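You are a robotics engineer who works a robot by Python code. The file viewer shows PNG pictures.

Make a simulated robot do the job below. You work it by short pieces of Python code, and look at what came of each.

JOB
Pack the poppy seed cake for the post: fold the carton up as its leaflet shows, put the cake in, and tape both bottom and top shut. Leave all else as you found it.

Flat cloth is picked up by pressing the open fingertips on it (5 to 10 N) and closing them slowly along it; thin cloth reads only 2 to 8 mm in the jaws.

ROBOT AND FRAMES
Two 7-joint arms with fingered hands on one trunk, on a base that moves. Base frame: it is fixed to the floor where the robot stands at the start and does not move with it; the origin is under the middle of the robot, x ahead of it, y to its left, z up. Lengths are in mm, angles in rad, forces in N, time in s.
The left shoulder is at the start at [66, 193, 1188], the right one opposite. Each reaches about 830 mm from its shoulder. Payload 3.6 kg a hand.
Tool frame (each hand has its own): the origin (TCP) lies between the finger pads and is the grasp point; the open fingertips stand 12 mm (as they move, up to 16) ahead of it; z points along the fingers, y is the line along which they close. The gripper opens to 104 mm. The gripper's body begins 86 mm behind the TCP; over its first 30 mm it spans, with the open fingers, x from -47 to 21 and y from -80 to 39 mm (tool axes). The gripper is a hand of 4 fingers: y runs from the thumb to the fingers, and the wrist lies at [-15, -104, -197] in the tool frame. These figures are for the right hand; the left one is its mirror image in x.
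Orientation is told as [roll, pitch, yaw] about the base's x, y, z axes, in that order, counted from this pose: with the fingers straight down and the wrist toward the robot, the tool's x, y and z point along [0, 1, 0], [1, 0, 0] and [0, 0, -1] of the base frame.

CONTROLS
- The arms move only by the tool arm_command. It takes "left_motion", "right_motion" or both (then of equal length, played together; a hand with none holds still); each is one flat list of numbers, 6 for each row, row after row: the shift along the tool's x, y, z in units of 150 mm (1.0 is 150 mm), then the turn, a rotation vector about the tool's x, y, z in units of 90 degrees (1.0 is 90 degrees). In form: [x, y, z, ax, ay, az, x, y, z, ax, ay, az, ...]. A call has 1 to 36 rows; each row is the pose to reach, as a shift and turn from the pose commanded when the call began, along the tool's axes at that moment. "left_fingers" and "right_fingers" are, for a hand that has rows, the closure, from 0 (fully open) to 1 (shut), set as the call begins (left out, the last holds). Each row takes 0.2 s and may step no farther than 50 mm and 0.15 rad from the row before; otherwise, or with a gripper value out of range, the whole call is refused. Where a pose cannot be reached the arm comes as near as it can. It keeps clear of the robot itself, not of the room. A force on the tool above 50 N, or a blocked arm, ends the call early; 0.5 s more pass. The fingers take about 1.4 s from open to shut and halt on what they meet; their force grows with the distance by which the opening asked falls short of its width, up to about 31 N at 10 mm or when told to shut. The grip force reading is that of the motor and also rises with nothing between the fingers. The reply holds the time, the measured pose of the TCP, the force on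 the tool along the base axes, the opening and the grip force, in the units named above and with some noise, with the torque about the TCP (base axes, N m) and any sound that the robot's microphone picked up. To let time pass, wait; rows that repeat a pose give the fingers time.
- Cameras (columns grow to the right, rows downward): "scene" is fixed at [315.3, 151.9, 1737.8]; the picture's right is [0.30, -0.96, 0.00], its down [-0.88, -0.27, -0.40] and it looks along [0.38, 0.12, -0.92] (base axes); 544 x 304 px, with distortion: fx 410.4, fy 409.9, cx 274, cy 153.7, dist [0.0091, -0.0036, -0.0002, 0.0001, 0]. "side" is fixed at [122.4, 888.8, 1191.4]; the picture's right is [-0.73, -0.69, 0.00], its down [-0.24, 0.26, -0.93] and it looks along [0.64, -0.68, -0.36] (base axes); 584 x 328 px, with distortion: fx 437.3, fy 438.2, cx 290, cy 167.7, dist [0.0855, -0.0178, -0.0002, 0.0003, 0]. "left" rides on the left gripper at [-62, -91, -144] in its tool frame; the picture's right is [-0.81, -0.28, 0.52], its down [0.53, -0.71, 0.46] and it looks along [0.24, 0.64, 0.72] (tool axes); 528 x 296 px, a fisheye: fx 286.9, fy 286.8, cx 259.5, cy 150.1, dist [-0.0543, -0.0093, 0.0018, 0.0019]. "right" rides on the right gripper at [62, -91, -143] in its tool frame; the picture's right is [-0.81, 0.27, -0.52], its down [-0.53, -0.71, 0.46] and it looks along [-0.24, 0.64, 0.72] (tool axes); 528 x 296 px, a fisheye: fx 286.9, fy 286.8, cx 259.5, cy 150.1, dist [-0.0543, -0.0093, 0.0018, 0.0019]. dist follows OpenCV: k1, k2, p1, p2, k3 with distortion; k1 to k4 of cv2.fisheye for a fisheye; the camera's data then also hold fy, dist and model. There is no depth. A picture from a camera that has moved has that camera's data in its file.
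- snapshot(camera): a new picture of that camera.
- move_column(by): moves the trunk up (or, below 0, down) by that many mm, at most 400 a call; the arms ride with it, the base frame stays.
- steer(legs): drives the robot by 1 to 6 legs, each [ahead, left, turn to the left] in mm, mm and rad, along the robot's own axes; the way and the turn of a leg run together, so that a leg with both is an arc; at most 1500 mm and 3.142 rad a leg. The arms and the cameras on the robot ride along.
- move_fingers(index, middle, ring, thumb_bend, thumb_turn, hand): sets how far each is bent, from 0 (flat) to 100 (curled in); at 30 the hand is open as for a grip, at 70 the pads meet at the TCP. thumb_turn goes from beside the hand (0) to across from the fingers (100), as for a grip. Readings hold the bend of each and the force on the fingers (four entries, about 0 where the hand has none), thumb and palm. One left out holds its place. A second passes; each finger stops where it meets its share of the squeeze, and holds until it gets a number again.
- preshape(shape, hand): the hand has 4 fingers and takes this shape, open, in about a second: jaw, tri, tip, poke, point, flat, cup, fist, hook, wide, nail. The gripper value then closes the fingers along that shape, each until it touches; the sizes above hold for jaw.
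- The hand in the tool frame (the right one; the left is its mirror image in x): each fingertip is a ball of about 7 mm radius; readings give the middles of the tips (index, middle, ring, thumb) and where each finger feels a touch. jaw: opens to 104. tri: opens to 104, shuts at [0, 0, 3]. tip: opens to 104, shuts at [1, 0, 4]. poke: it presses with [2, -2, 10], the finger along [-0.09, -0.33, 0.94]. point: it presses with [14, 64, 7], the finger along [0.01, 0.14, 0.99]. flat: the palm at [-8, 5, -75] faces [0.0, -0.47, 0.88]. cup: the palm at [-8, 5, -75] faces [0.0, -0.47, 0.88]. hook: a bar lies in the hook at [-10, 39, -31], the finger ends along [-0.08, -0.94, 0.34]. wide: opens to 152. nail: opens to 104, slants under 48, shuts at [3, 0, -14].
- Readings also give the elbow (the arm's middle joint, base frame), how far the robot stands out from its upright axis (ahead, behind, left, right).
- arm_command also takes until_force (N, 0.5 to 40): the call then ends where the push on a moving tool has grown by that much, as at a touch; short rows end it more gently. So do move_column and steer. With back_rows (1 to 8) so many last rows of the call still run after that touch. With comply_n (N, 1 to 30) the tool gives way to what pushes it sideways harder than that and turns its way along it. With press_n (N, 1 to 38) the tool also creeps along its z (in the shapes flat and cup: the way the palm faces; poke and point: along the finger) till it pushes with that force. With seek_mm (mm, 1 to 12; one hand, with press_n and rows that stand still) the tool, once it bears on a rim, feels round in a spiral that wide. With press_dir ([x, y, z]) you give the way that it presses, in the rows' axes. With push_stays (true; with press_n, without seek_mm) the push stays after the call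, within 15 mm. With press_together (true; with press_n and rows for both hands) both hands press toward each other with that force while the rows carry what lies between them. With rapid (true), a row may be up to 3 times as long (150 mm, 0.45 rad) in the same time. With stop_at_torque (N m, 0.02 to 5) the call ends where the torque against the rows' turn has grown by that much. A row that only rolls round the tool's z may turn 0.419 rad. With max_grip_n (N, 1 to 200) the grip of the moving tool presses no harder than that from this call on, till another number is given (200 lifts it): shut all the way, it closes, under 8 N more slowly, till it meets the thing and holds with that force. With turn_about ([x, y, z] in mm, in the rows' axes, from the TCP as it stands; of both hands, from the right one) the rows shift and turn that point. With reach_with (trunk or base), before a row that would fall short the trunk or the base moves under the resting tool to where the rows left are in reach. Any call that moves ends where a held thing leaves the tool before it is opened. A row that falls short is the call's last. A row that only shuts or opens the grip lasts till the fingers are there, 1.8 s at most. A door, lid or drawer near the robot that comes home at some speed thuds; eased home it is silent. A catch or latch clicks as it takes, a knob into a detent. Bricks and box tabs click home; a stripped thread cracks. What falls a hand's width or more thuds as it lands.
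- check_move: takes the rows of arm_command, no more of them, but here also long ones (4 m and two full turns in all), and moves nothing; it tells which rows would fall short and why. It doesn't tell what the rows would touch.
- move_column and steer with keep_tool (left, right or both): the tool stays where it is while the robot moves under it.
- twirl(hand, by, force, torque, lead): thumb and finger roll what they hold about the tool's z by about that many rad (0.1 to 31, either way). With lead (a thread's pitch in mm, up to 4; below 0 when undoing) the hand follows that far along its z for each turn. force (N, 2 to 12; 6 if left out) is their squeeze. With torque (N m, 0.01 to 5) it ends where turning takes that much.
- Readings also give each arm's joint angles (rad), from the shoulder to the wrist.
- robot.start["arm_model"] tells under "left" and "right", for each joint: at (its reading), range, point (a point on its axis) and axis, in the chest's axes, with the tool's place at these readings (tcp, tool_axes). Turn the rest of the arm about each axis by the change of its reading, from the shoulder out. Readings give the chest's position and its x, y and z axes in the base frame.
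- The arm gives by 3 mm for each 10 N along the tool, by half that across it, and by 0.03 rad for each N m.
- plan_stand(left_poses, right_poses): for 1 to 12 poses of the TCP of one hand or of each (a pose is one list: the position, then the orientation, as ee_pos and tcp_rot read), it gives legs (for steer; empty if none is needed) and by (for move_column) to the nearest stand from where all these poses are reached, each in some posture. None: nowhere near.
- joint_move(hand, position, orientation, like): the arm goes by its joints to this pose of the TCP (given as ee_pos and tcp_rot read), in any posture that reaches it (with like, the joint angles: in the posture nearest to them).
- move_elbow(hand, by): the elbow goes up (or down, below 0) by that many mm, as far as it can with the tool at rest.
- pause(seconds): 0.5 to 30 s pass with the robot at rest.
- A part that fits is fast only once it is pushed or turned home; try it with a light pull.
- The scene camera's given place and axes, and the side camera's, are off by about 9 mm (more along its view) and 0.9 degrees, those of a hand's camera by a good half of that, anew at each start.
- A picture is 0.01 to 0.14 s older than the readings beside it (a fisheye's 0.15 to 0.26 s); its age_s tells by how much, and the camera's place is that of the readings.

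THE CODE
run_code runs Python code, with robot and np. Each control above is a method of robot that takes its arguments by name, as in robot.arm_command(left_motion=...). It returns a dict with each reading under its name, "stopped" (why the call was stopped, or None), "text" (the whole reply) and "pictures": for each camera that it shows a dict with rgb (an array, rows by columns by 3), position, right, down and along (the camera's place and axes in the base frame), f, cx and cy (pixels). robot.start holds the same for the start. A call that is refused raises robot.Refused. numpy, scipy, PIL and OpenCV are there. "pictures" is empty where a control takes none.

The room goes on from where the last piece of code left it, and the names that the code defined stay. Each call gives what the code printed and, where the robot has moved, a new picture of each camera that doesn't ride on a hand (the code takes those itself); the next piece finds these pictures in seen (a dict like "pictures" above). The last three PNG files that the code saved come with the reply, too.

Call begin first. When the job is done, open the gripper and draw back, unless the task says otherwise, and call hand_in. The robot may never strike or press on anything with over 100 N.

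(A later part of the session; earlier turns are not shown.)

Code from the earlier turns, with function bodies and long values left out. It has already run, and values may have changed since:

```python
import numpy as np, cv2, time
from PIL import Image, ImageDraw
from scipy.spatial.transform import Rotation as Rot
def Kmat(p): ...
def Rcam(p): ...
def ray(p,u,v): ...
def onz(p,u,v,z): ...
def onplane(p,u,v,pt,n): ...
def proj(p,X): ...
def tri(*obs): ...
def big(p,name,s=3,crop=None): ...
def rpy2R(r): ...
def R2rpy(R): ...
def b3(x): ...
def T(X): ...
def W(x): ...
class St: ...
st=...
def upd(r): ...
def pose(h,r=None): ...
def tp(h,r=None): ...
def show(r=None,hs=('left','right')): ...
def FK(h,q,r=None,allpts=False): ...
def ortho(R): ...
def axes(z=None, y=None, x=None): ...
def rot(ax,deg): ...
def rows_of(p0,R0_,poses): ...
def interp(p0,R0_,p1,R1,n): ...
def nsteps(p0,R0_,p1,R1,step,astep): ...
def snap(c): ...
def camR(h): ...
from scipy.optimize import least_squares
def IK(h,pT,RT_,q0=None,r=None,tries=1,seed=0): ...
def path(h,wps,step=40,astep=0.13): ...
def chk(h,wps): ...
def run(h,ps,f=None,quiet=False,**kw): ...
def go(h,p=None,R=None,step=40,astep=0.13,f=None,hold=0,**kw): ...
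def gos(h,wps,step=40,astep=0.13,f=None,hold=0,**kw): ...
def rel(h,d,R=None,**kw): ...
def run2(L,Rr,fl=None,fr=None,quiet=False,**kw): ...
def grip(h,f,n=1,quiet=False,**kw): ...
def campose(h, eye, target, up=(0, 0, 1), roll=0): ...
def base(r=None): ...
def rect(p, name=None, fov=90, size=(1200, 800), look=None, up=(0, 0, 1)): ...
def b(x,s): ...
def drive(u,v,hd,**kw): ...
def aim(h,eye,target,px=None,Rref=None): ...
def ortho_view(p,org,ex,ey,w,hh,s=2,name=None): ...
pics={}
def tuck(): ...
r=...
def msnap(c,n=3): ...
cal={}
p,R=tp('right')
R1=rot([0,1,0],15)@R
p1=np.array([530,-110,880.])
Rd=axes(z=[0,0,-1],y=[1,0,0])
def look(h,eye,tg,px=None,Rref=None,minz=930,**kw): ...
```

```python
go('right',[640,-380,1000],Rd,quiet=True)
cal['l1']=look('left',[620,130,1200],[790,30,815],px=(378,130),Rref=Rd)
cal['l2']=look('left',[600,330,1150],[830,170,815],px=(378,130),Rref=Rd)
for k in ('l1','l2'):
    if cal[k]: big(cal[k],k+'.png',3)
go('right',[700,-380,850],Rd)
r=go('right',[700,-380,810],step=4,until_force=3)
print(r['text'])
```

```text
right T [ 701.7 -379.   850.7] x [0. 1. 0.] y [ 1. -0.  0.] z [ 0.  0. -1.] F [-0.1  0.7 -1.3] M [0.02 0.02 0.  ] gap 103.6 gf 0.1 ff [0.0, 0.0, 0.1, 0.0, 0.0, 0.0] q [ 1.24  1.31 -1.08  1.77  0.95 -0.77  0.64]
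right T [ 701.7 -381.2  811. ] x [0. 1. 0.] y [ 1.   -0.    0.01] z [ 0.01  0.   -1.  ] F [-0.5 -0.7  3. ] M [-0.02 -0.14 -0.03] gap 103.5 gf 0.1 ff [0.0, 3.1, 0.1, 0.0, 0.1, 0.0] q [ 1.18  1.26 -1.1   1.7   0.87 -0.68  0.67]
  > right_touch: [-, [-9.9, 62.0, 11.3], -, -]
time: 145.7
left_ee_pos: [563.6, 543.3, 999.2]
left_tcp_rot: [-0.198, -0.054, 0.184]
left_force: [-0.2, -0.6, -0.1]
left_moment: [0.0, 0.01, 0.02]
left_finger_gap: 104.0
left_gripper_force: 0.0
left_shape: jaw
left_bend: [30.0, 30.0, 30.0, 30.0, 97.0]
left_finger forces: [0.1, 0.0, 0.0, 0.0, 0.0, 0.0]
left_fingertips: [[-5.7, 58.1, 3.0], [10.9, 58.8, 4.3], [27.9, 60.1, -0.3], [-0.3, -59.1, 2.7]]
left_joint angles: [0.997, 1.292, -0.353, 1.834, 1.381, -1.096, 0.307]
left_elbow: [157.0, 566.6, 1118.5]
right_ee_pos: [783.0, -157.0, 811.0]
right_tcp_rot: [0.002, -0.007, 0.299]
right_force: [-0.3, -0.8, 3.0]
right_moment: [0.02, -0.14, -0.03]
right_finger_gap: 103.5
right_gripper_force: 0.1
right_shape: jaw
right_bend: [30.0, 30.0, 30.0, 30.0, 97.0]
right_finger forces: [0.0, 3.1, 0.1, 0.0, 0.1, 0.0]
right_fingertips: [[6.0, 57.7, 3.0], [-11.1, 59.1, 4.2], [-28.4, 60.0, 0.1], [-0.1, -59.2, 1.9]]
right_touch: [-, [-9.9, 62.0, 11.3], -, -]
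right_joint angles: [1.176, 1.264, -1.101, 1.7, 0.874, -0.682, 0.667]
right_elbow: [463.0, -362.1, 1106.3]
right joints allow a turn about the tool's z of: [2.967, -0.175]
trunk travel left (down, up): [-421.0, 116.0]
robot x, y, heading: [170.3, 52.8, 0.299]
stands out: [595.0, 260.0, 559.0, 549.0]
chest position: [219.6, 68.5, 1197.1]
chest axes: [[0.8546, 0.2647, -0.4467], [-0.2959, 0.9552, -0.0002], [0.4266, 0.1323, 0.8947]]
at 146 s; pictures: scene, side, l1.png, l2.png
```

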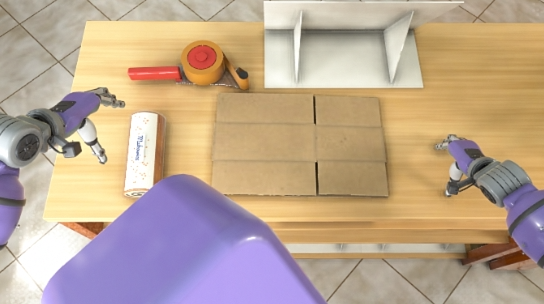

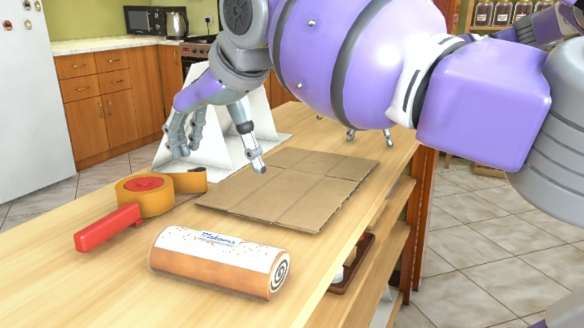

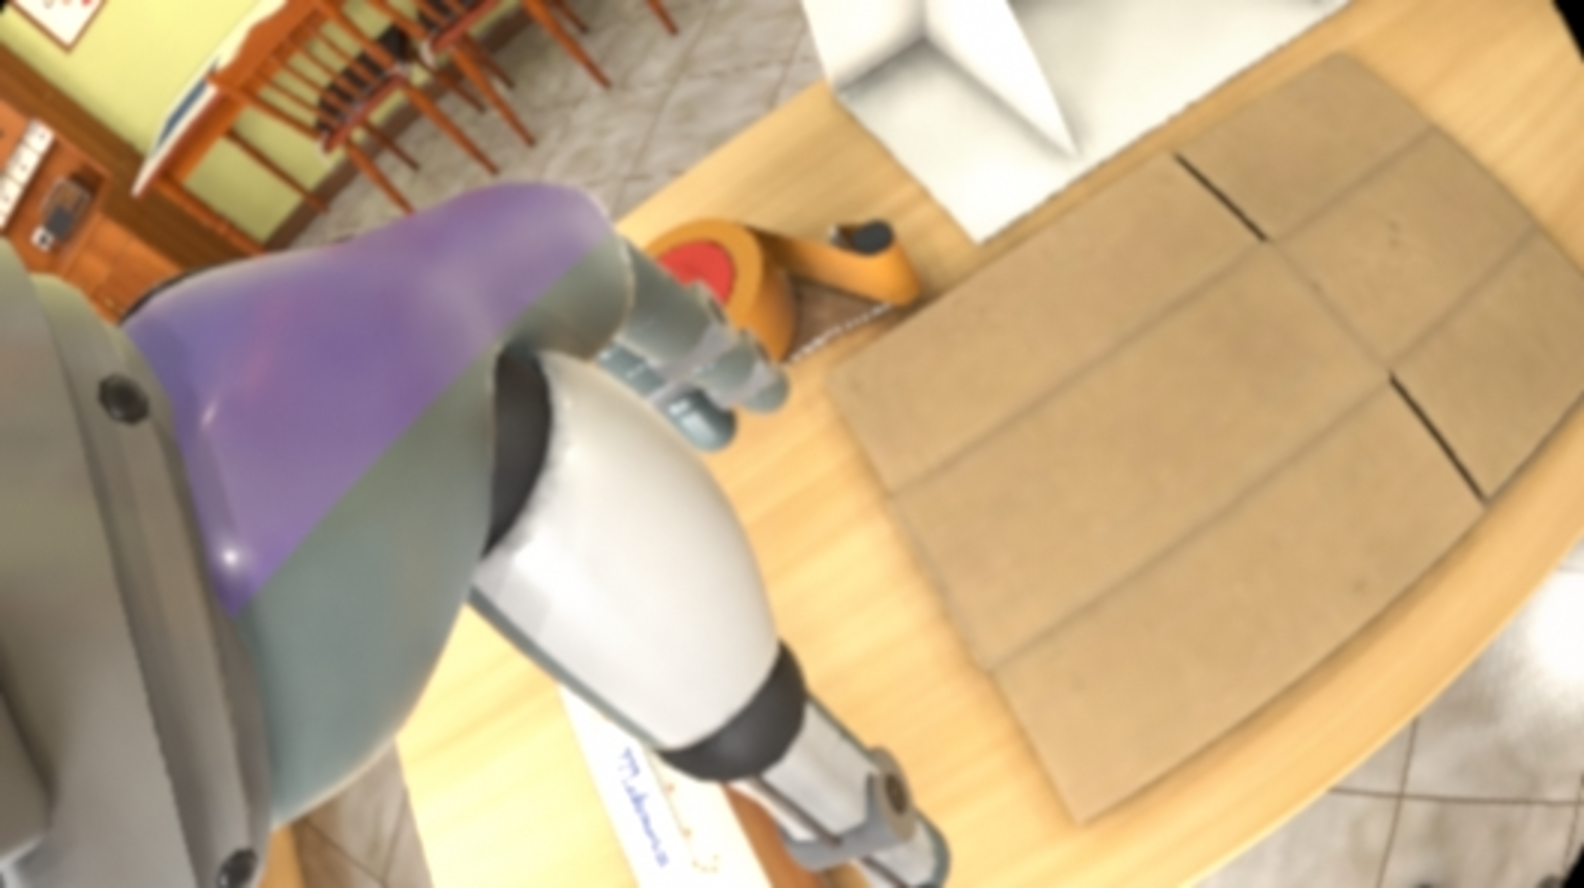

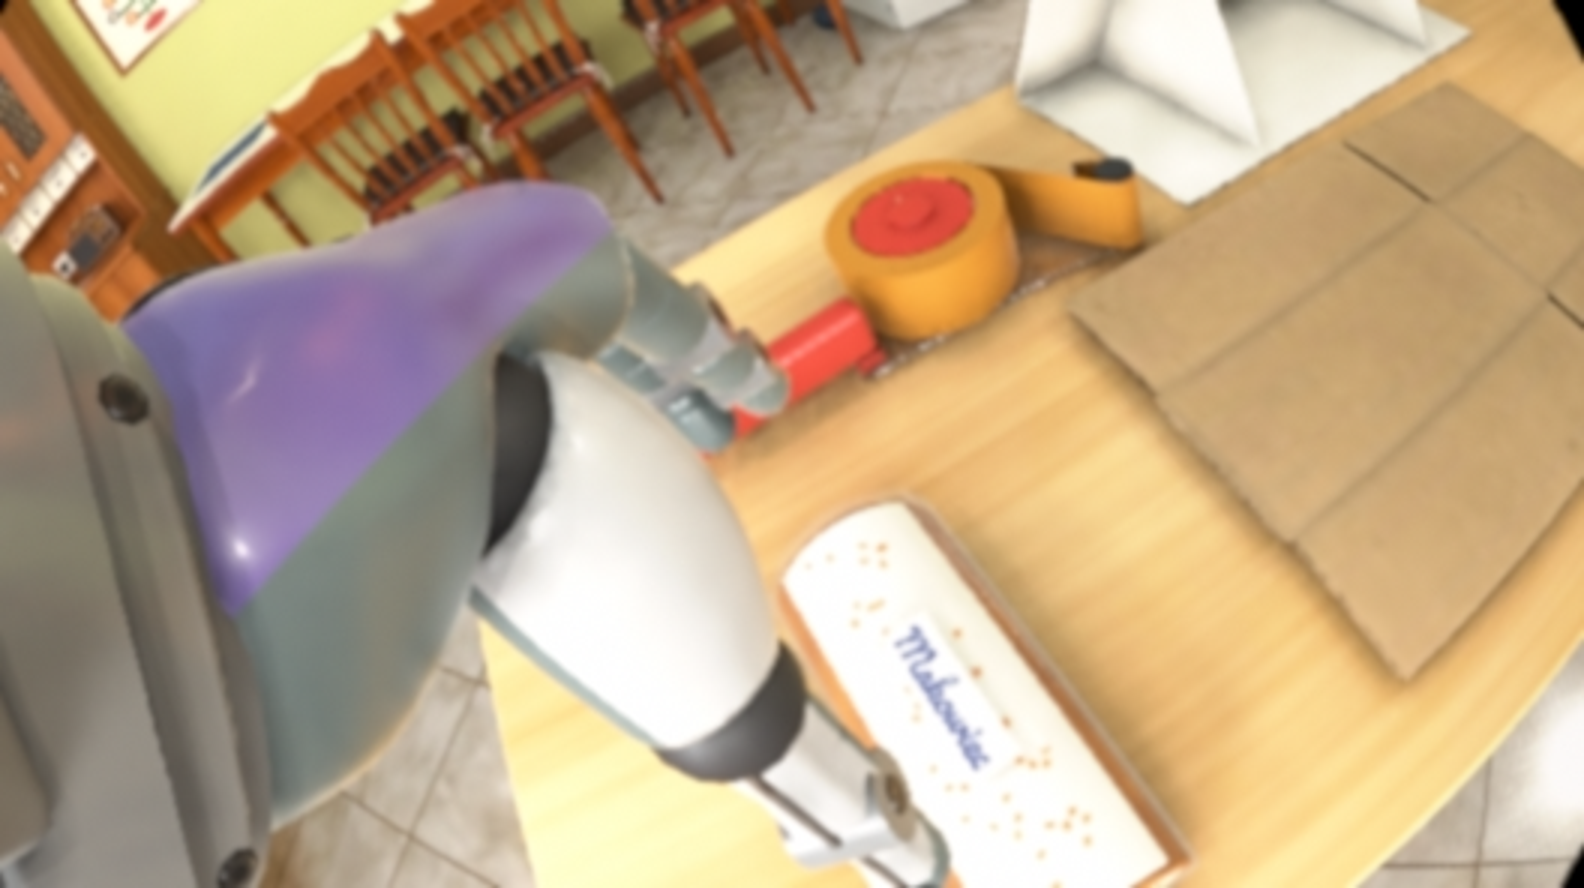

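```python
rel('right',[0,0,100],quiet=True)
cal['r3']=pics[2]
obs={'S':dict(cNL=(634,583),cFL=(655,279),cFR=(1137,292),cNR=(1166,587),fo=(942,285),fi=(944,372),ni=(950,486),no=(952,583),sNL=(794,264),sNR=(1270,263),TL=(791,4),TR=(1391,7),hub=(603,168),rol=(729,222)),
'D':dict(cNL=(955,697),cFL=(586,612),cFR=(862,440),fi=(852,507),fo=(780,491),ni=(975,524),no=(1080,544),sNL=(650,550),sNR=(880,403),TL=(575,195),TR=(840,143),hub=(433,547),rol=(600,509)),
'r0':dict(cNL=(119,203),no=(525,602),ni=(561,553),cNR=(872,862),TL=(705,118),fo=(606,499),sNL=(476,385)),
'r1':dict(cNL=(30,390),cFL=(338,77),fo=(637,285),fi=(559,385),ni=(445,540),no=(352,682),sNL=(496,150),TR=(1362,288),rol=(443,49)),
'r2':dict(cNL=(152,657),cFL=(455,229),fo=(817,487),fi=(771,607),sNL=(647,327),rol=(604,217),hub=(498,60)),
'l1':dict(cNL=(1082,823),cFL=(828,375),cFR=(1340,52),fo=(1176,154),fi=(1267,240),ni=(1392,374),no=(1486,501),sNL=(978,243),rol=(873,235)),
'l2':dict(cNL=(1407,677),cFL=(1069,309),cFR=(1446,83),fo=(1346,142),fi=(1431,201),ni=(1549,294),sNL=(1188,204),sNR=(1472,33),hub=(910,205),rol=(1116,167)),
'r3':{k:(v[0]*1.2,v[1]*1.2) for k,v in dict(rol=(158,298),cFL=(325,424),sNL=(64,238),cNL=(645,88),hub=(337,715)).items()}}
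h7=r'''
def corr(p,c):
    q=dict(p); R=Rcam(p); R=ortho(R); R2=R@Rot.from_rotvec(c[3:]).as_matrix()
    q['position']=np.array(p['position'])+R@c[:3]; q['right'],q['down'],q['along']=R2.T; return q
'''
exec(h7); open('helpers.py','a').write(h7)
names=sorted({k for o in obs.values() for k in o}); ci={'S':0,'D':1,'r':2,'l':3}
X0=np.array([tri(*[(cal[v],b3(o[n][0]),b3(o[n][1])) for v,o in obs.items() if n in o])[0] for n in names])
def res(x,ret=False):
    C=x[:24].reshape(4,6);X=x[24:].reshape(-1,3);out=[];d={}
    for v,o in obs.items():
        p=corr(cal[v],C[ci[v[0]]]); ks=list(o)
        e=proj(p,X[[names.index(k) for k in ks]])-b3(np.array([o[k] for k in ks],float)); d[v]=e
        out+=list(e.ravel()/(0.5 if v in 'SD' else 0.8))
    for i,s in enumerate((1,1,.55,.55)): out+=list(C[i,:3]/(7*s))+list(C[i,3:]/(0.012*s))
    out+=[(X[names.index('sNL'),2]-802)/1,(X[names.index('sNR'),2]-802)/1,(X[names.index('cNR'),2]-805)/1.5]
    return d if ret else np.array(out)
sol=least_squares(res,np.r_[np.zeros(24),X0.ravel()],x_scale=np.r_[np.tile([1,1,1,.002,.002,.002],4),np.ones(X0.size)],loss='soft_l1')
CC=sol.x[:24].reshape(4,6);print(CC)
for v,e in res(sol.x,True).items(): print(v,np.abs(e).max().round(1),e.std().round(2))
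for n,X in zip(names,sol.x[24:].reshape(-1,3)): print(n,T(X))
```

```text
[[11.176  4.846 12.359 -0.007  0.013 -0.012]
 [ 4.405 -5.435  2.059 -0.006  0.003  0.006]
 [ 7.824  2.11  -6.954  0.005 -0.008 -0.002]
 [-4.625  8.683  6.894 -0.003 -0.006 -0.005]]
S 1.4 0.4
D 2.4 0.73
r0 4.5 1.31
r1 1.7 0.52
r2 1.3 0.48
l1 1.2 0.41
l2 2.1 0.57
r3 0.5 0.21
TL [ 971.419   55.332 1063.568]
TR [ 979.852 -364.434 1060.658]
cFL [903.205 173.03  809.173]
cFR [ 900.763 -243.249  804.693]
cNL [631.428 173.151 809.603]
cNR [ 634.502 -240.296  806.673]
fi [818.519 -73.292 811.043]
fo [896.481 -73.208 812.675]
hub [983.27  216.007 857.857]
ni [715.35  -73.166 813.063]
no [633.24  -73.257 811.994]
rol [931.158 108.091 855.348]
sNL [929.529  54.847 801.863]
sNR [ 935.258 -364.344  802.198]
at 147 s; pictures: scene, side
```

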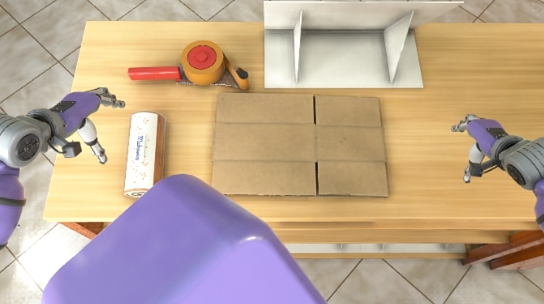

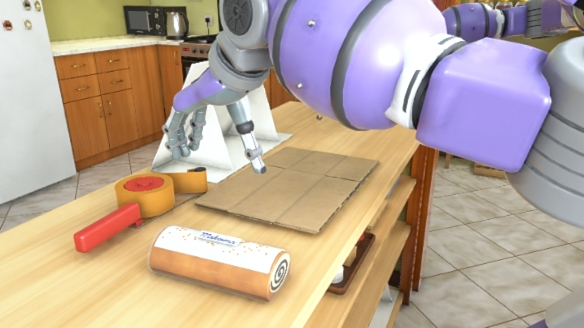

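```python
h8=r'''
CI={'scene':0,'side':1,'right':2,'left':3}
def cs(c,n=1):
    return corr(msnap(c,n),CC[CI[c]])
def msnap(c,n=3):
    ps=[snap(c) for i in range(n)]
    pc=dict(ps[-1]); pc['rgb']=np.mean([p['rgb'] for p in ps],0).astype(np.uint8); return pc
def tips(h,r=None):
    r=r or st.r; p,R=tp(h,r); return p+np.array(r[h+'_fingertips'])@R.T
def overlay(p,pts=(),lines=(),s=3,crop=None,rad=7,name=None):
    im=Image.fromarray(p['rgb']); x0,y0=0,0
    if crop: im=im.crop(crop); x0,y0=crop[:2]
    im=im.resize((int(im.width*s),int(im.height*s)),Image.BICUBIC); d=ImageDraw.Draw(im)
    f=lambda X:(proj(p,W(X))-[x0,y0]+0.5)*s-0.5
    for X in pts:
        q=f(X)[0]; rr=rad*p['f']/np.linalg.norm(W(X)-p['position'])*s; d.ellipse([q[0]-rr,q[1]-rr,q[0]+rr,q[1]+rr],outline=(255,0,0))
    for A,B in lines:
        q=f(np.linspace(A,B,12)); d.line([tuple(x) for x in q],fill=(0,0,255))
    if name: im.save(name)
    return im
def tile(ims,name,cols=None):
    ims=[Image.fromarray(i) if isinstance(i,np.ndarray) else i for i in ims]
    cols=cols or len(ims); rows=(len(ims)+cols-1)//cols
    w=max(i.width for i in ims);h=max(i.height for i in ims); o=Image.new('RGB',(w*cols,h*rows))
    for k,i in enumerate(ims): o.paste(i,((k%cols)*w,(k//cols)*h))
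    o.save(name)
'''
exec(h8); open('helpers.py','a').write(h8)
upd(robot.pause(seconds=0.5))
raw={c:msnap(c) for c in CI}; rr_=st.r
P={c:corr(raw[c],CC[CI[c]]) for c in CI}
tile([overlay(P['right'],tips('right'),s=4,crop=(180,80,330,296)),overlay(P['left'],tips('left'),s=4,crop=(190,80,340,296))],'a.png')
al=np.r_[tips('right'),tips('left')]
tile([overlay(P['scene'],al,s=6,crop=(60,70,160,180)),overlay(P['scene'],al,s=6,crop=(420,100,520,210)),overlay(P['side'],al,s=6,crop=(160,90,280,200))],'b.png')
```

```text
at 147 s; pictures: scene, side, a.png
```

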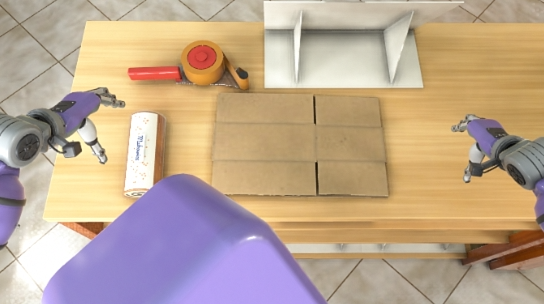

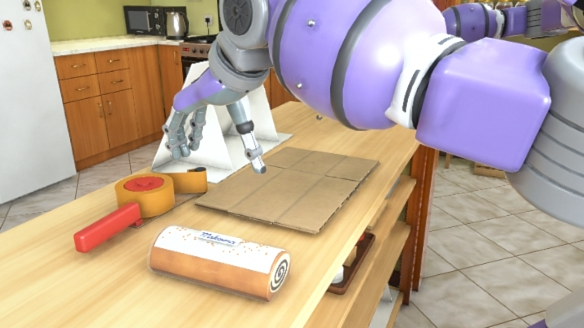

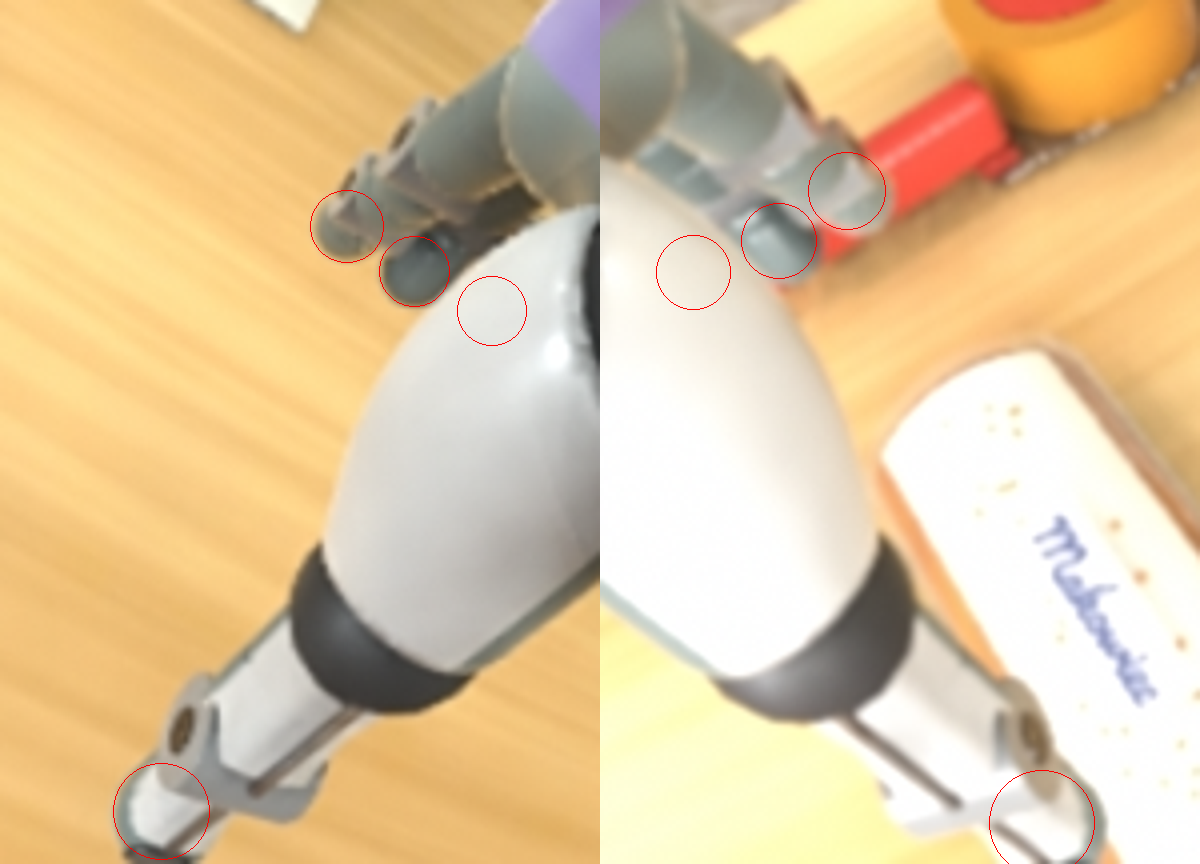

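View /workdir/runs/start0/b.png

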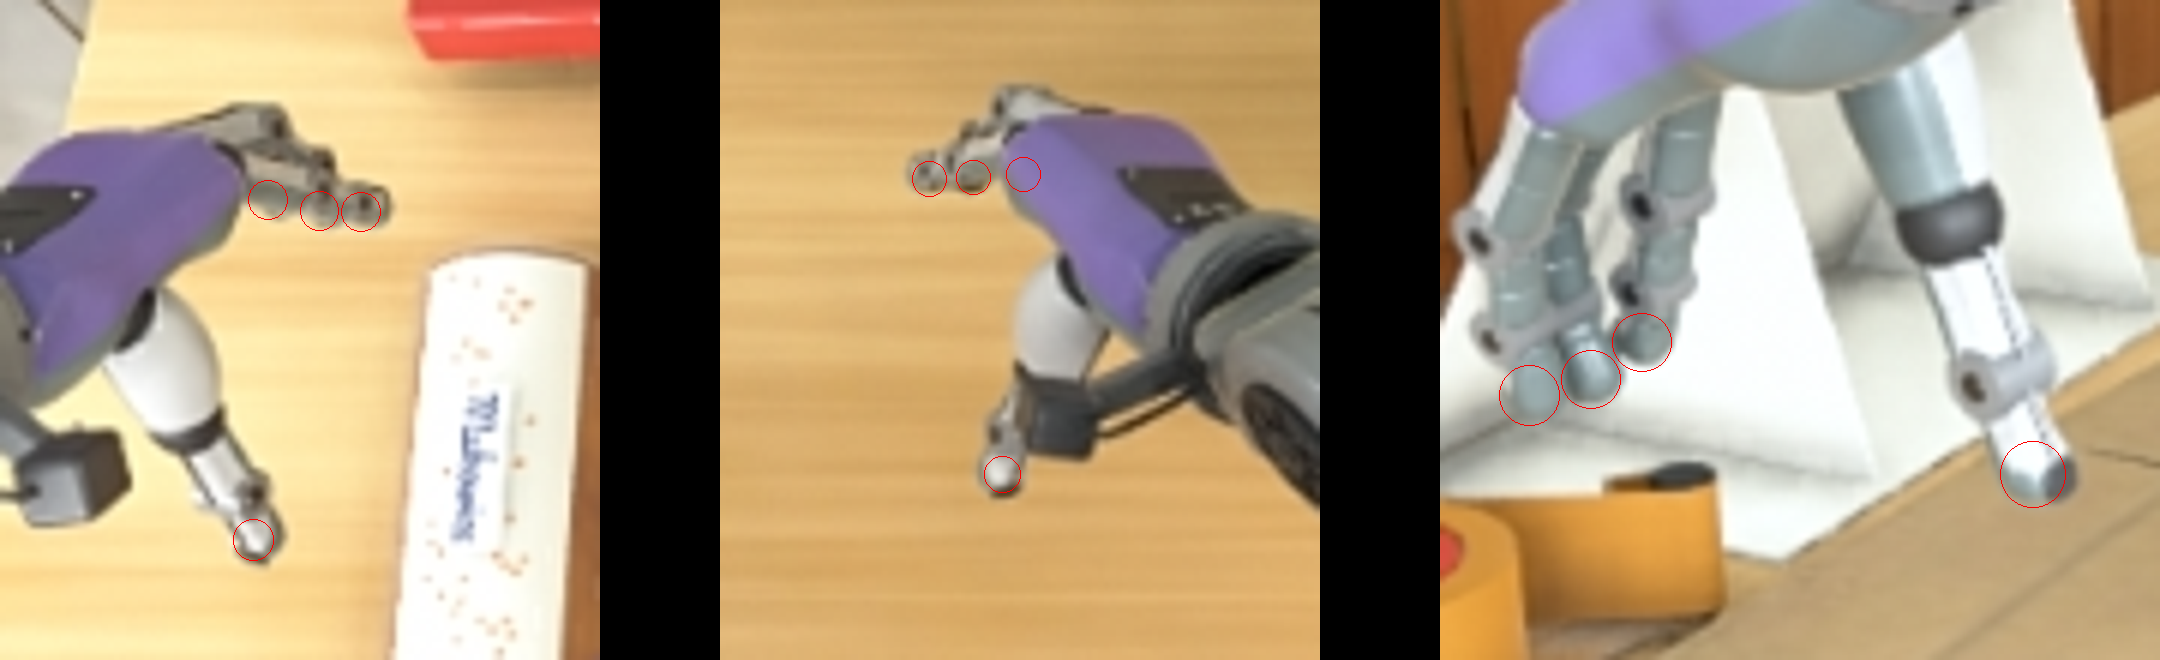

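```python
rel('right',[0,0,80],quiet=True)
for h in ('left','right'):
    r=upd(robot.preshape(shape='flat',hand=h)); print(h,r[h+'_fingertips'],r[h+'_bend'])
big(cs('side'),'a.png',3,crop=(100,0,400,200))
for b_ in (10,20,30,45,60):
    r=upd(robot.move_fingers(index=b_,middle=b_,ring=b_,hand='left')); print(b_,r['left_fingertips'],r['left_bend'])
r=upd(robot.preshape(shape='flat',hand='left'))
```

```text
left [[-11.3, 91.6, -19.6], [11.2, 101.1, -14.9], [32.2, 91.6, -18.3], [-46.4, 52.4, -45.2]] [3.0, 4.0, 6.0, 34.0, 14.0]
right [[10.7, 91.7, -19.3], [-10.3, 103.4, -16.1], [-31.7, 91.9, -17.9], [46.6, 51.9, -45.4]] [3.0, 3.0, 6.0, 34.0, 14.0]
10 [[-9.8, 86.0, -13.8], [11.3, 92.0, -7.4], [31.3, 87.0, -14.1], [-39.8, 56.8, -47.6]] [10.0, 10.0, 10.0, 33.0, 5.0]
20 [[-8.3, 72.4, -3.0], [11.0, 75.7, -0.1], [29.4, 73.8, -5.2], [-39.8, 56.8, -47.6]] [20.0, 20.0, 20.0, 33.0, 10.0]
30 [[-6.1, 58.6, 3.0], [10.5, 59.4, 4.3], [27.4, 60.7, 0.3], [-39.8, 56.8, -47.6]] [30.0, 30.0, 30.0, 33.0, 12.0]
45 [[-7.0, 53.5, 4.1], [10.9, 40.1, 3.6], [28.0, 41.1, 1.2], [-39.8, 56.8, -47.6]] [35.0, 45.0, 44.0, 33.0, 12.0]
60 [[-5.8, 21.2, 4.1], [10.7, 20.1, 4.4], [27.6, 21.2, 0.6], [-39.8, 56.8, -47.6]] [60.0, 60.0, 60.0, 33.0, 9.0]
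at 156 s; pictures: scene, side, a.png
```

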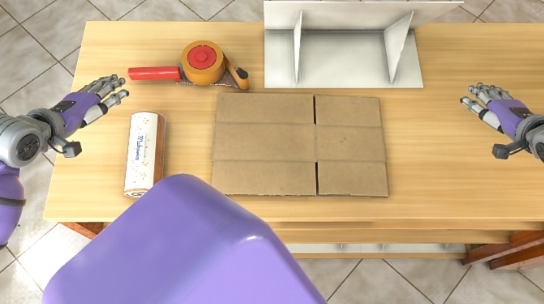

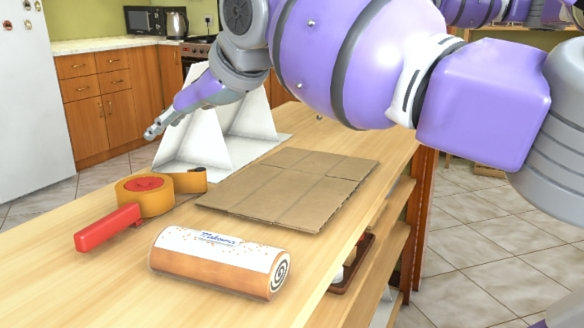

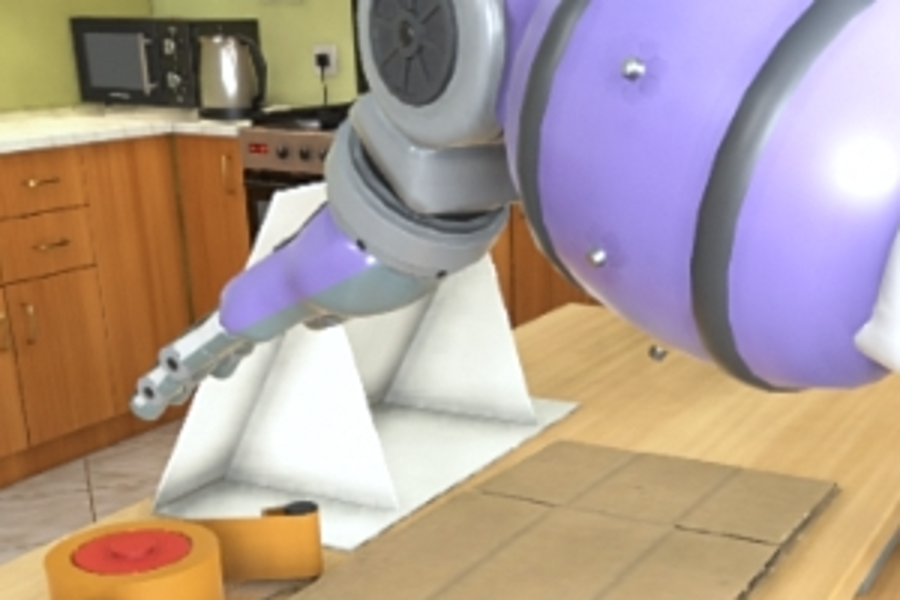

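```python
for h in ('left','right'):
    r=upd(robot.move_fingers(index=28,middle=30,ring=30,hand=h)); print(h,r[h+'_fingertips'])
def tipT(h,i=1): return np.array(st.r[h+'_fingertips'][i])
def at(h,X,R,i=1): 
    t=tipT(h,i) if np.isscalar(i) else np.array(i,float)
    return (np.array(X,float)-R@t,R)
def Rlat(side,deg):
    s,c=np.sin(np.radians(deg)),np.cos(np.radians(deg))
    return axes(z=[0,-side*s,-c],y=[0,side*c,-s])
RL=Rlat(1,45);RR=Rlat(-1,58)
wl=[at('left',[762,215,930],RL),at('left',[762,200,830],RL)]
wr=[at('right',[762,-280,900],RR),at('right',[762,-262,830],RR)]
print(chk('left',wl+[at('left',[762,183,807],RL),at('left',[762,120,930],RL),at('left',[762,-40,965],RL)]),chk('right',wr))
print(IK('left',*wl[1]),IK('right',*wr[1]))
```

```text
left [[-7.4, 70.2, -2.7], [10.8, 69.7, 3.9], [29.6, 74.5, -3.5], [-39.8, 56.8, -47.6]]
right [[6.1, 61.2, 0.7], [-10.8, 66.7, 4.2], [-27.3, 59.9, 0.5], [40.0, 57.8, -47.5]]
['every row is in reach'] ['every row is in reach']
[(0.0, array([ 1.399,  0.488, -0.71 ,  1.251,  0.99 , -1.757,  2.022]))] [(0.0, array([ 1.518,  0.738, -0.95 ,  1.104,  1.48 , -1.53 ,  1.81 ]))]
at 158 s; pictures: scene, side
```

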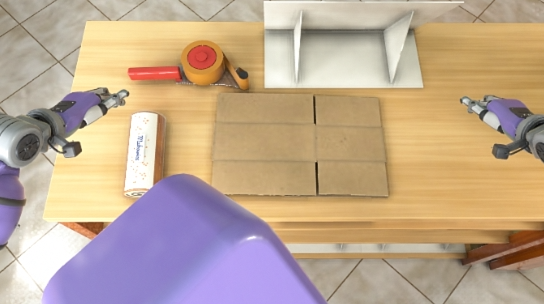

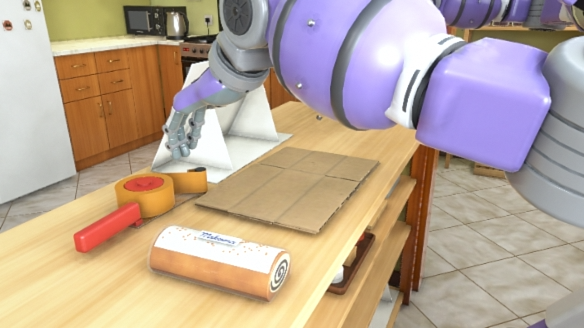

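```python
upd(robot.pause(seconds=1))
for h in ('left','right'): print(st.r[h+'_fingertips'],st.r[h+'_bend'])
for h in ('left','right'):
    r=upd(robot.move_fingers(index=30,middle=30,ring=30,hand=h)); print(h,r[h+'_fingertips'])
gos('right',[at('right',[762,-290,920],RR),at('right',[762,-262,835],RR)])
gos('left',[at('left',[762,230,960],RL),at('left',[762,200,835],RL)])
print(tips('left'),tips('right'))
tile([overlay(cs('left'),s=2),overlay(cs('right'),s=2)],'a.png',1)
```

```text
[[-6.4, 61.4, 0.5], [11.2, 60.1, 3.9], [26.8, 60.0, -1.0], [-39.8, 56.8, -47.6]] [28.0, 30.0, 30.0, 33.0, 13.0]
[[5.7, 61.0, 2.1], [-10.8, 58.7, 3.6], [-27.3, 59.9, 0.5], [40.0, 57.8, -47.5]] [28.0, 30.0, 30.0, 33.0, 12.0]
left [[-6.0, 58.8, 2.8], [11.2, 60.1, 3.9], [26.8, 60.0, -1.0], [-39.8, 56.8, -47.6]]
right [[6.4, 58.4, 2.5], [-10.8, 58.7, 3.6], [-27.3, 59.9, 0.5], [40.0, 57.8, -47.5]]
right T [ 773.3 -235.1  887.9] x [1. 0. 0.] y [ 0.   -0.53 -0.85] z [-0.    0.85 -0.53] F [-0.9 -0.1  0. ] M [ 0.01  0.01 -0.02] gap 45.3 gf 0.1 ff [0.0, 0.0, 0.0, 0.0, 0.1, 0.0] q [ 1.49  0.72 -0.88  1.08  1.43 -1.56  1.78]
left T [775.7 158.1 880.9] x [-1. -0.  0.] y [-0.    0.71 -0.71] z [-0.   -0.71 -0.71] F [ 0.3 -0.5 -0.3] M [0.03 0.02 0.  ] gap 45.0 gf 0.1 ff [0.0, 0.0, 0.0, 0.0, 0.0, 0.0] q [ 1.57  0.59 -1.04  1.23  1.25 -1.6   2.1 ]
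[[781.473 197.768 837.337]
 [764.267 197.893 835.701]
 [747.075 200.774 838.662]
 [815.371 232.01  874.283]] [[ 779.554 -264.606  836.835]
 [ 762.355 -263.825  835.984]
 [ 745.852 -267.073  836.62 ]
 [ 813.108 -306.545  864.122]]
at 169 s; pictures: scene, side, a.png
```

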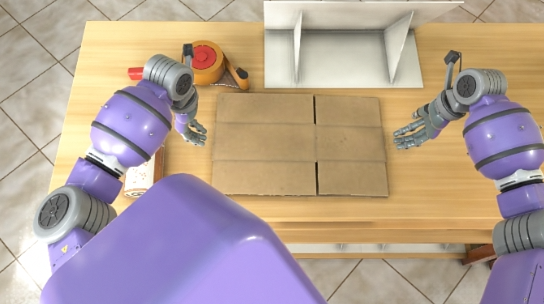

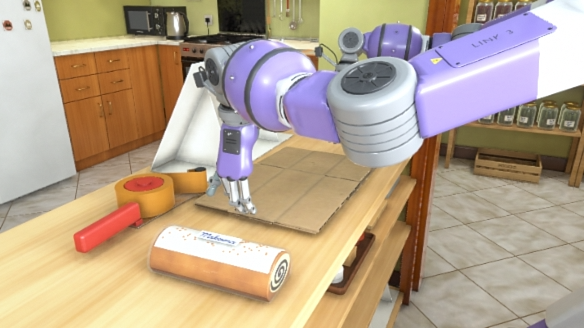

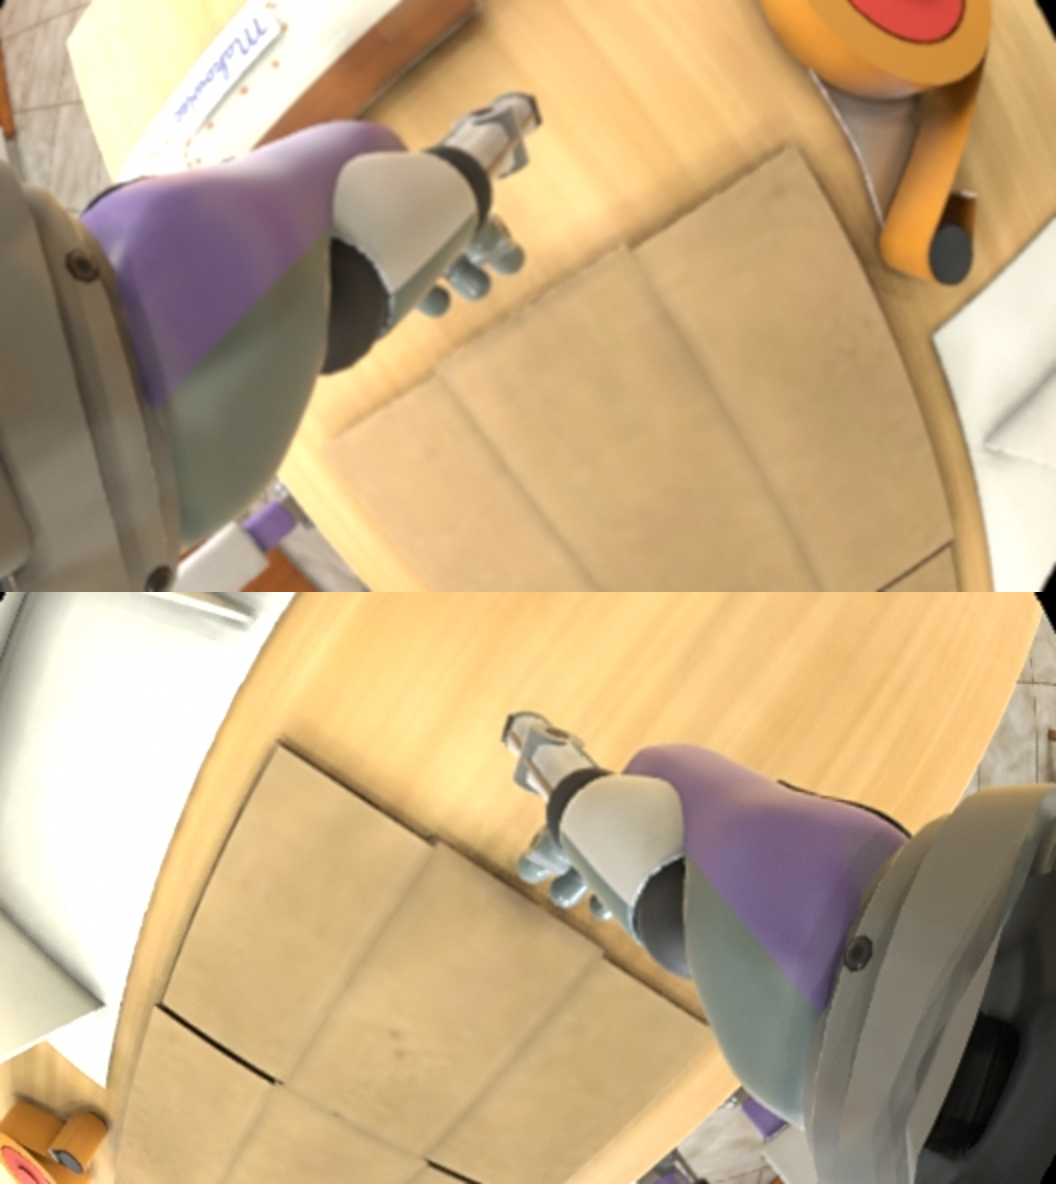

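```python
def touch(h,d,F=2,step=3,**kw):
    p,R=tp(h); return go(h,p+np.array(d,float),R,step=step,until_force=F,**kw)
rel('right',[2,6,-15],quiet=True); r=touch('right',[0,0,-20],1.5,2); print(tips('right')[:3])
rel('left',[0,-6,-15],quiet=True); r=touch('left',[0,0,-20],1.5,2); print(tips('left')[:3])
rel('left',[0,0,1.0],quiet=True)
r=touch('left',[0,-25,0],3,2); show(); print(tips('left')[:3],tips('right')[:3])
```

```text
right T [ 775.4 -228.4  858.7] x [ 1. -0.  0.] y [ 0.   -0.54 -0.84] z [ 0.    0.84 -0.54] F [1.3 0.7 1.9] M [ 0.02  0.04 -0.02] gap 46.9 gf 0.6 ff [0.0, 1.0, 0.0, 0.0, 0.0, 0.0] q [ 1.45  0.68 -0.89  1.03  1.4  -1.51  1.76]
STOPPED: stopped in row 8 (right hand): the force on the tool changed by as much as was asked; the commanded pose now lies on the row's line, as far along as the tool got
  > right_touch: [-, [-11.7, 64.3, 6.5], -, -]
[[ 780.035 -254.717  810.847]
 [ 764.635 -256.784  807.184]
 [ 748.133 -260.033  807.82 ]]
left T [775.3 153.8 852.8] x [-1. -0.  0.] y [-0.    0.71 -0.71] z [-0.   -0.71 -0.71] F [-0.6  0.7 -0.6] M [ 0.    0.   -0.01] gap 45.8 gf 0.3 ff [0.0, 0.3, 0.1, 0.0, 0.0, 0.0] q [ 1.52  0.56 -1.05  1.2   1.21 -1.55  2.09]
STOPPED: stopped in row 10 (left hand): the force on the tool changed by as much as was asked; the commanded pose now lies on the row's line, as far along as the tool got
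  > left_touch: [-, [7.2, 63.1, 11.4], -, -]
[[780.51  192.161 810.412]
 [764.606 193.    809.185]
 [746.707 196.451 810.584]]
left T [775.6 133.8 853.4] x [-1.  0.  0.] y [-0.    0.71 -0.7 ] z [-0.   -0.7  -0.71] F [-0.3  2.1 -0.2] M [ 0.15 -0.   -0.05] gap 46.1 gf 1.4 ff [1.1, 1.5, 0.0, 0.0, 0.0, 0.0] q [ 1.52  0.52 -1.06  1.2   1.2  -1.56  2.13]
STOPPED: stopped in row 13 (left hand): the force on the tool changed by as much as was asked; the commanded pose now lies on the row's line, as far along as the tool got
  > left_touch: [[-6.6, 52.5, 7.5], [10.5, 51.7, 8.4], -, -]
  > right_touch: [[8.5, 61.7, 6.8], [-11.0, 58.7, 8.6], -, -]
left T [775.6 133.8 853.4] x [-1.  0.  0.] y [-0.    0.71 -0.7 ] z [-0.   -0.7  -0.71] F [-0.3  2.1 -0.2] M [ 0.15 -0.   -0.05] gap 46.1 gf 1.4 ff [1.1, 1.5, 0.0, 0.0, 0.0, 0.0] q [ 1.52  0.52 -1.06  1.2   1.2  -1.56  2.13]
right T [ 775.8 -232.   859.9] x [1. 0. 0.] y [ 0.   -0.53 -0.85] z [ 0.    0.85 -0.53] F [-0.7 -2.1  0.4] M [-0.13 -0.02  0.05] gap 45.6 gf 0.6 ff [0.4, 2.0, 0.0, 0.0, 0.0, 0.0] q [ 1.45  0.69 -0.88  1.03  1.41 -1.51  1.75]
STOPPED: stopped in row 13 (left hand): the force on the tool changed by as much as was asked; the commanded pose now lies on the row's line, as far along as the tool got
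  > left_touch: [[-6.6, 52.5, 7.5], [10.5, 51.7, 8.4], -, -]
  > right_touch: [[8.5, 61.7, 6.8], [-11.0, 58.7, 8.6], -, -]
[[781.462 171.382 812.323]
 [764.758 171.548 811.111]
 [747.064 176.727 811.419]] [[ 782.16  -261.825  807.797]
 [ 764.76  -259.609  806.616]
 [ 748.559 -263.477  808.911]]
at 179 s; pictures: scene, side
```

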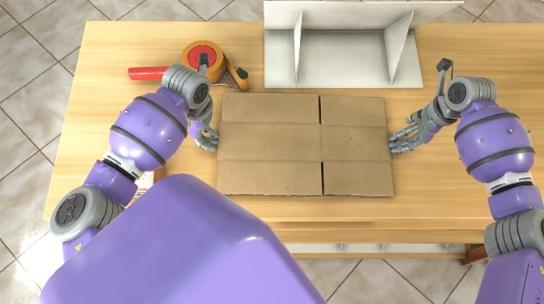

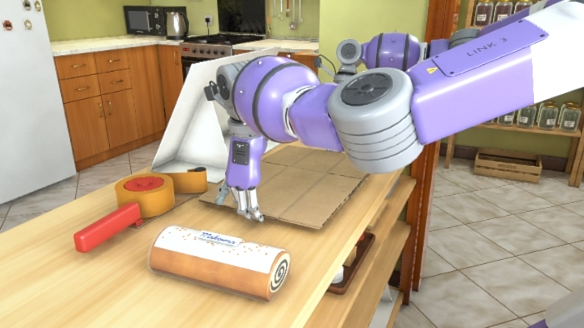

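```python
def fm(t=0.6):
    r=upd(robot.pause(seconds=t)); return T(r['left_force']).round(1),T(r['right_force']).round(1)
for i in range(3):
    r=rel('left',[0,-2.5,4],quiet=True,step=2)
    print(fm(),tips('left')[1],tips('right')[1],st.r['left_finger forces'],r['stopped'])
show()
tile([overlay(cs('left'),s=2),overlay(cs('right'),s=2)],'a.png',1)
```

```text
(array([-0.7,  4.9, -0.8]), array([-0.4, -4.8,  1.8])) [765.153 173.267 812.55 ] [ 761.873 -256.315  809.429] [1.4, 2.9, 0.0, 0.0, 0.0, 0.0] None
(array([0.5, 4.3, 0.2]), array([ 0.6, -3.2,  2.6])) [766.634 164.803 818.34 ] [ 765.926 -261.552  806.34 ] [0.0, 4.7, 0.0, 0.0, 0.0, 0.0] None
(array([-0.5, -0.4,  0.1]), array([ 0.7,  0.7, -0.9])) [767.659 160.48  822.852] [ 764.905 -254.029  808.528] [0.1, 0.0, 0.0, 0.1, 0.0, 0.1] None
left T [776.  124.3 865.6] x [-1. -0.  0.] y [-0.    0.71 -0.71] z [-0.   -0.71 -0.71] F [-0.5 -0.4  0.1] M [ 0.01 -0.01 -0.03] gap 45.1 gf 0.1 ff [0.1, 0.0, 0.0, 0.1, 0.0, 0.1] q [ 1.54  0.51 -1.05  1.22  1.2  -1.58  2.15]
right T [ 775.7 -228.4  858.7] x [1. 0. 0.] y [ 0.   -0.53 -0.85] z [ 0.    0.85 -0.53] F [ 0.7  0.7 -0.9] M [-0.03 -0.04  0.02] gap 47.7 gf 0.0 ff [0.1, 0.1, 0.0, 0.0, 0.1, 0.0] q [ 1.45  0.68 -0.88  1.03  1.41 -1.51  1.75]
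at 185 s; pictures: scene, side, a.png
```

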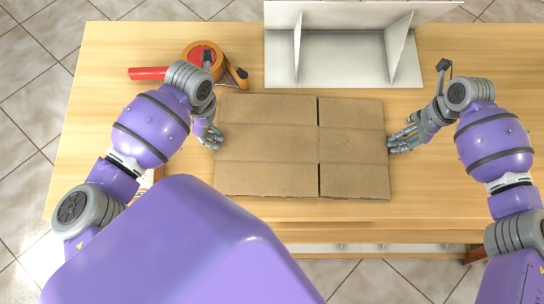

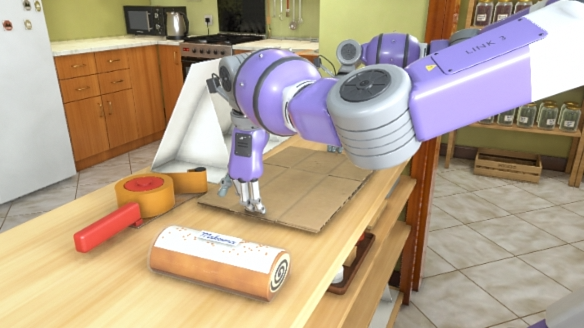

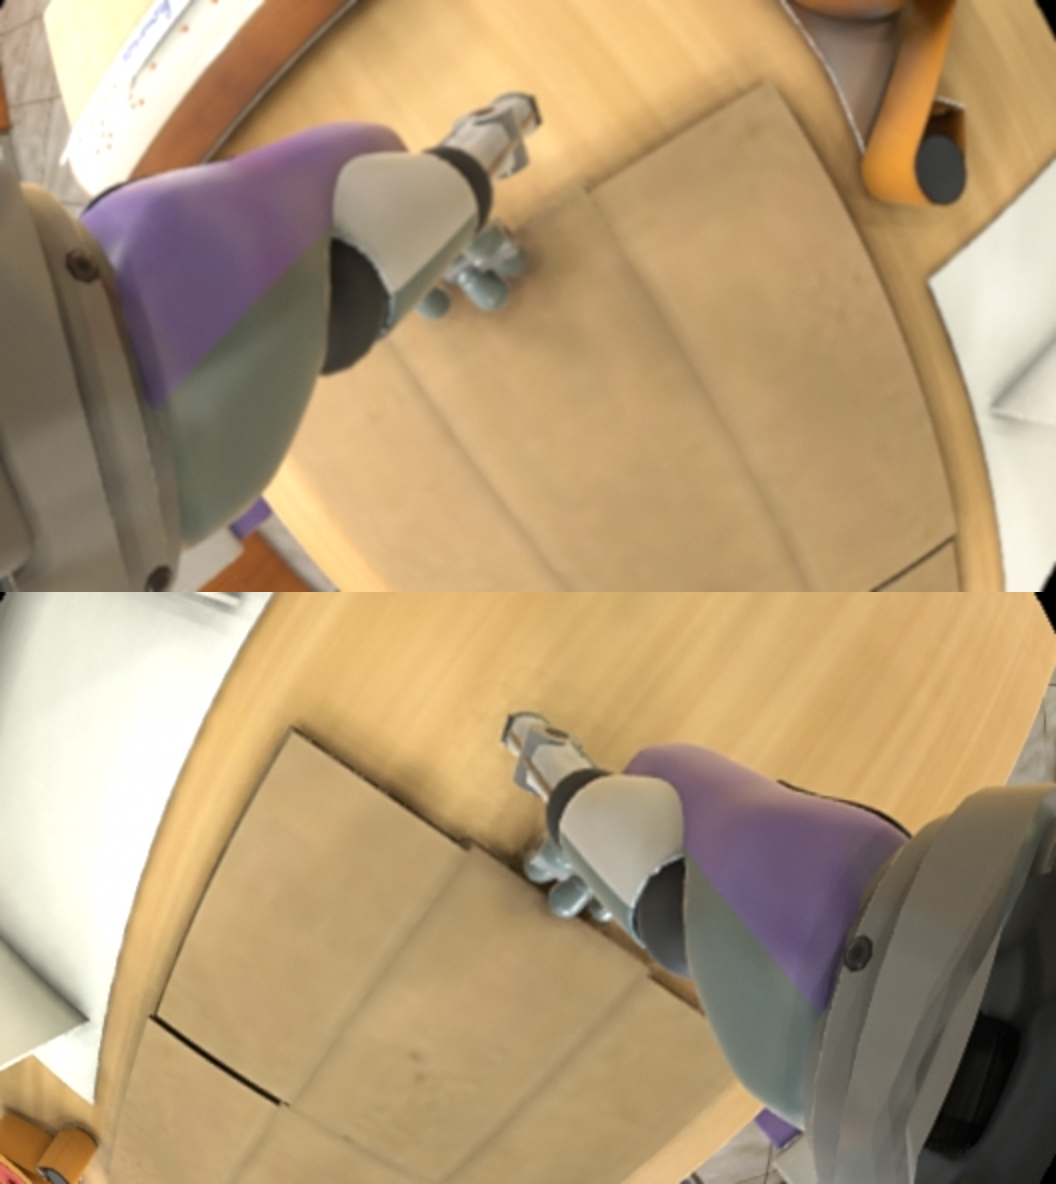

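```python
def roll_about(h,X0,X1,Rs,i=1):
    return [at(h,np.array(X0)+(np.array(X1)-X0)*(k+1)/len(Rs),R,i) for k,R in enumerate(Rs)]
def mt(h,n=3):
    a=[]
    for k in range(n): upd(robot.pause(seconds=0.5)); a.append(tips(h))
    return np.mean(a,0)
rel('left',[0,10,15],quiet=True)
RL=Rlat(1,15)
w=[at('left',[762,192,825],RL)]
print(chk('left',w)); gos('left',w)
rel('right',[0,-10,8],quiet=True); rel('right',[0,0,-5],quiet=True)
r=touch('right',[0,0,-12],3,1.5); print(mt('right')[:3],fm())
r=touch('left',[0,0,-25],3,1.5); print(mt('left')[:3],fm())
```

```text
['every row is in reach']
left T [775.7 133.4 843. ] x [-1. -0.  0.] y [-0.    0.97 -0.26] z [-0.   -0.26 -0.97] F [0.1 0.1 0.4] M [-0.01 -0.02 -0.01] gap 45.5 gf 0.1 ff [0.0, 0.1, 0.0, 0.1, 0.1, 0.0] q [ 1.64  0.32 -1.29  1.12  0.89 -1.81  2.3 ]
right T [ 776.1 -239.7  858.9] x [1. 0. 0.] y [ 0.   -0.53 -0.85] z [-0.    0.85 -0.53] F [1.  0.3 2.3] M [-0.07  0.01  0.03] gap 46.2 gf 0.9 ff [0.0, 2.5, 0.1, 0.0, 0.0, 0.0] q [ 1.45  0.69 -0.88  1.01  1.41 -1.51  1.72]
STOPPED: stopped in row 5 (right hand): the force on the tool changed by as much as was asked; the commanded pose now lies on the row's line, as far along as the tool got
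  > right_touch: [-, [-11.0, 64.0, 8.1], -, -]
[[ 780.87  -267.586  808.223]
 [ 763.904 -266.737  807.542]
 [ 748.171 -271.143  808.154]] (array([0.1, 0.1, 0.2]), array([ 0.1, -1.1,  1.1]))
left T [772.5 134.7 828.1] x [-1. -0.  0.] y [-0.    0.97 -0.26] z [-0.   -0.26 -0.97] F [-0.3 -0.1  0.8] M [0.09 0.01 0.  ] gap 45.5 gf 0.7 ff [0.0, 1.8, 0.0, 0.1, 0.0, 0.0] q [ 1.62  0.3  -1.3   1.09  0.87 -1.78  2.3 ]
STOPPED: stopped in row 14 (left hand): the force on the tool changed by as much as was asked; the commanded pose now lies on the row's line, as far along as the tool got
  > left_touch: [-, [7.9, 63.3, 11.7], -, -]
  > right_touch: [-, [-12.3, 63.5, 8.1], -, -]
[[778.419 190.283 809.197]
 [760.949 190.683 808.685]
 [744.531 192.004 812.509]] (array([-0.1, -0.5,  0.4]), array([0.4, 1.3, 1.2]))
at 197 s; pictures: scene, side
```

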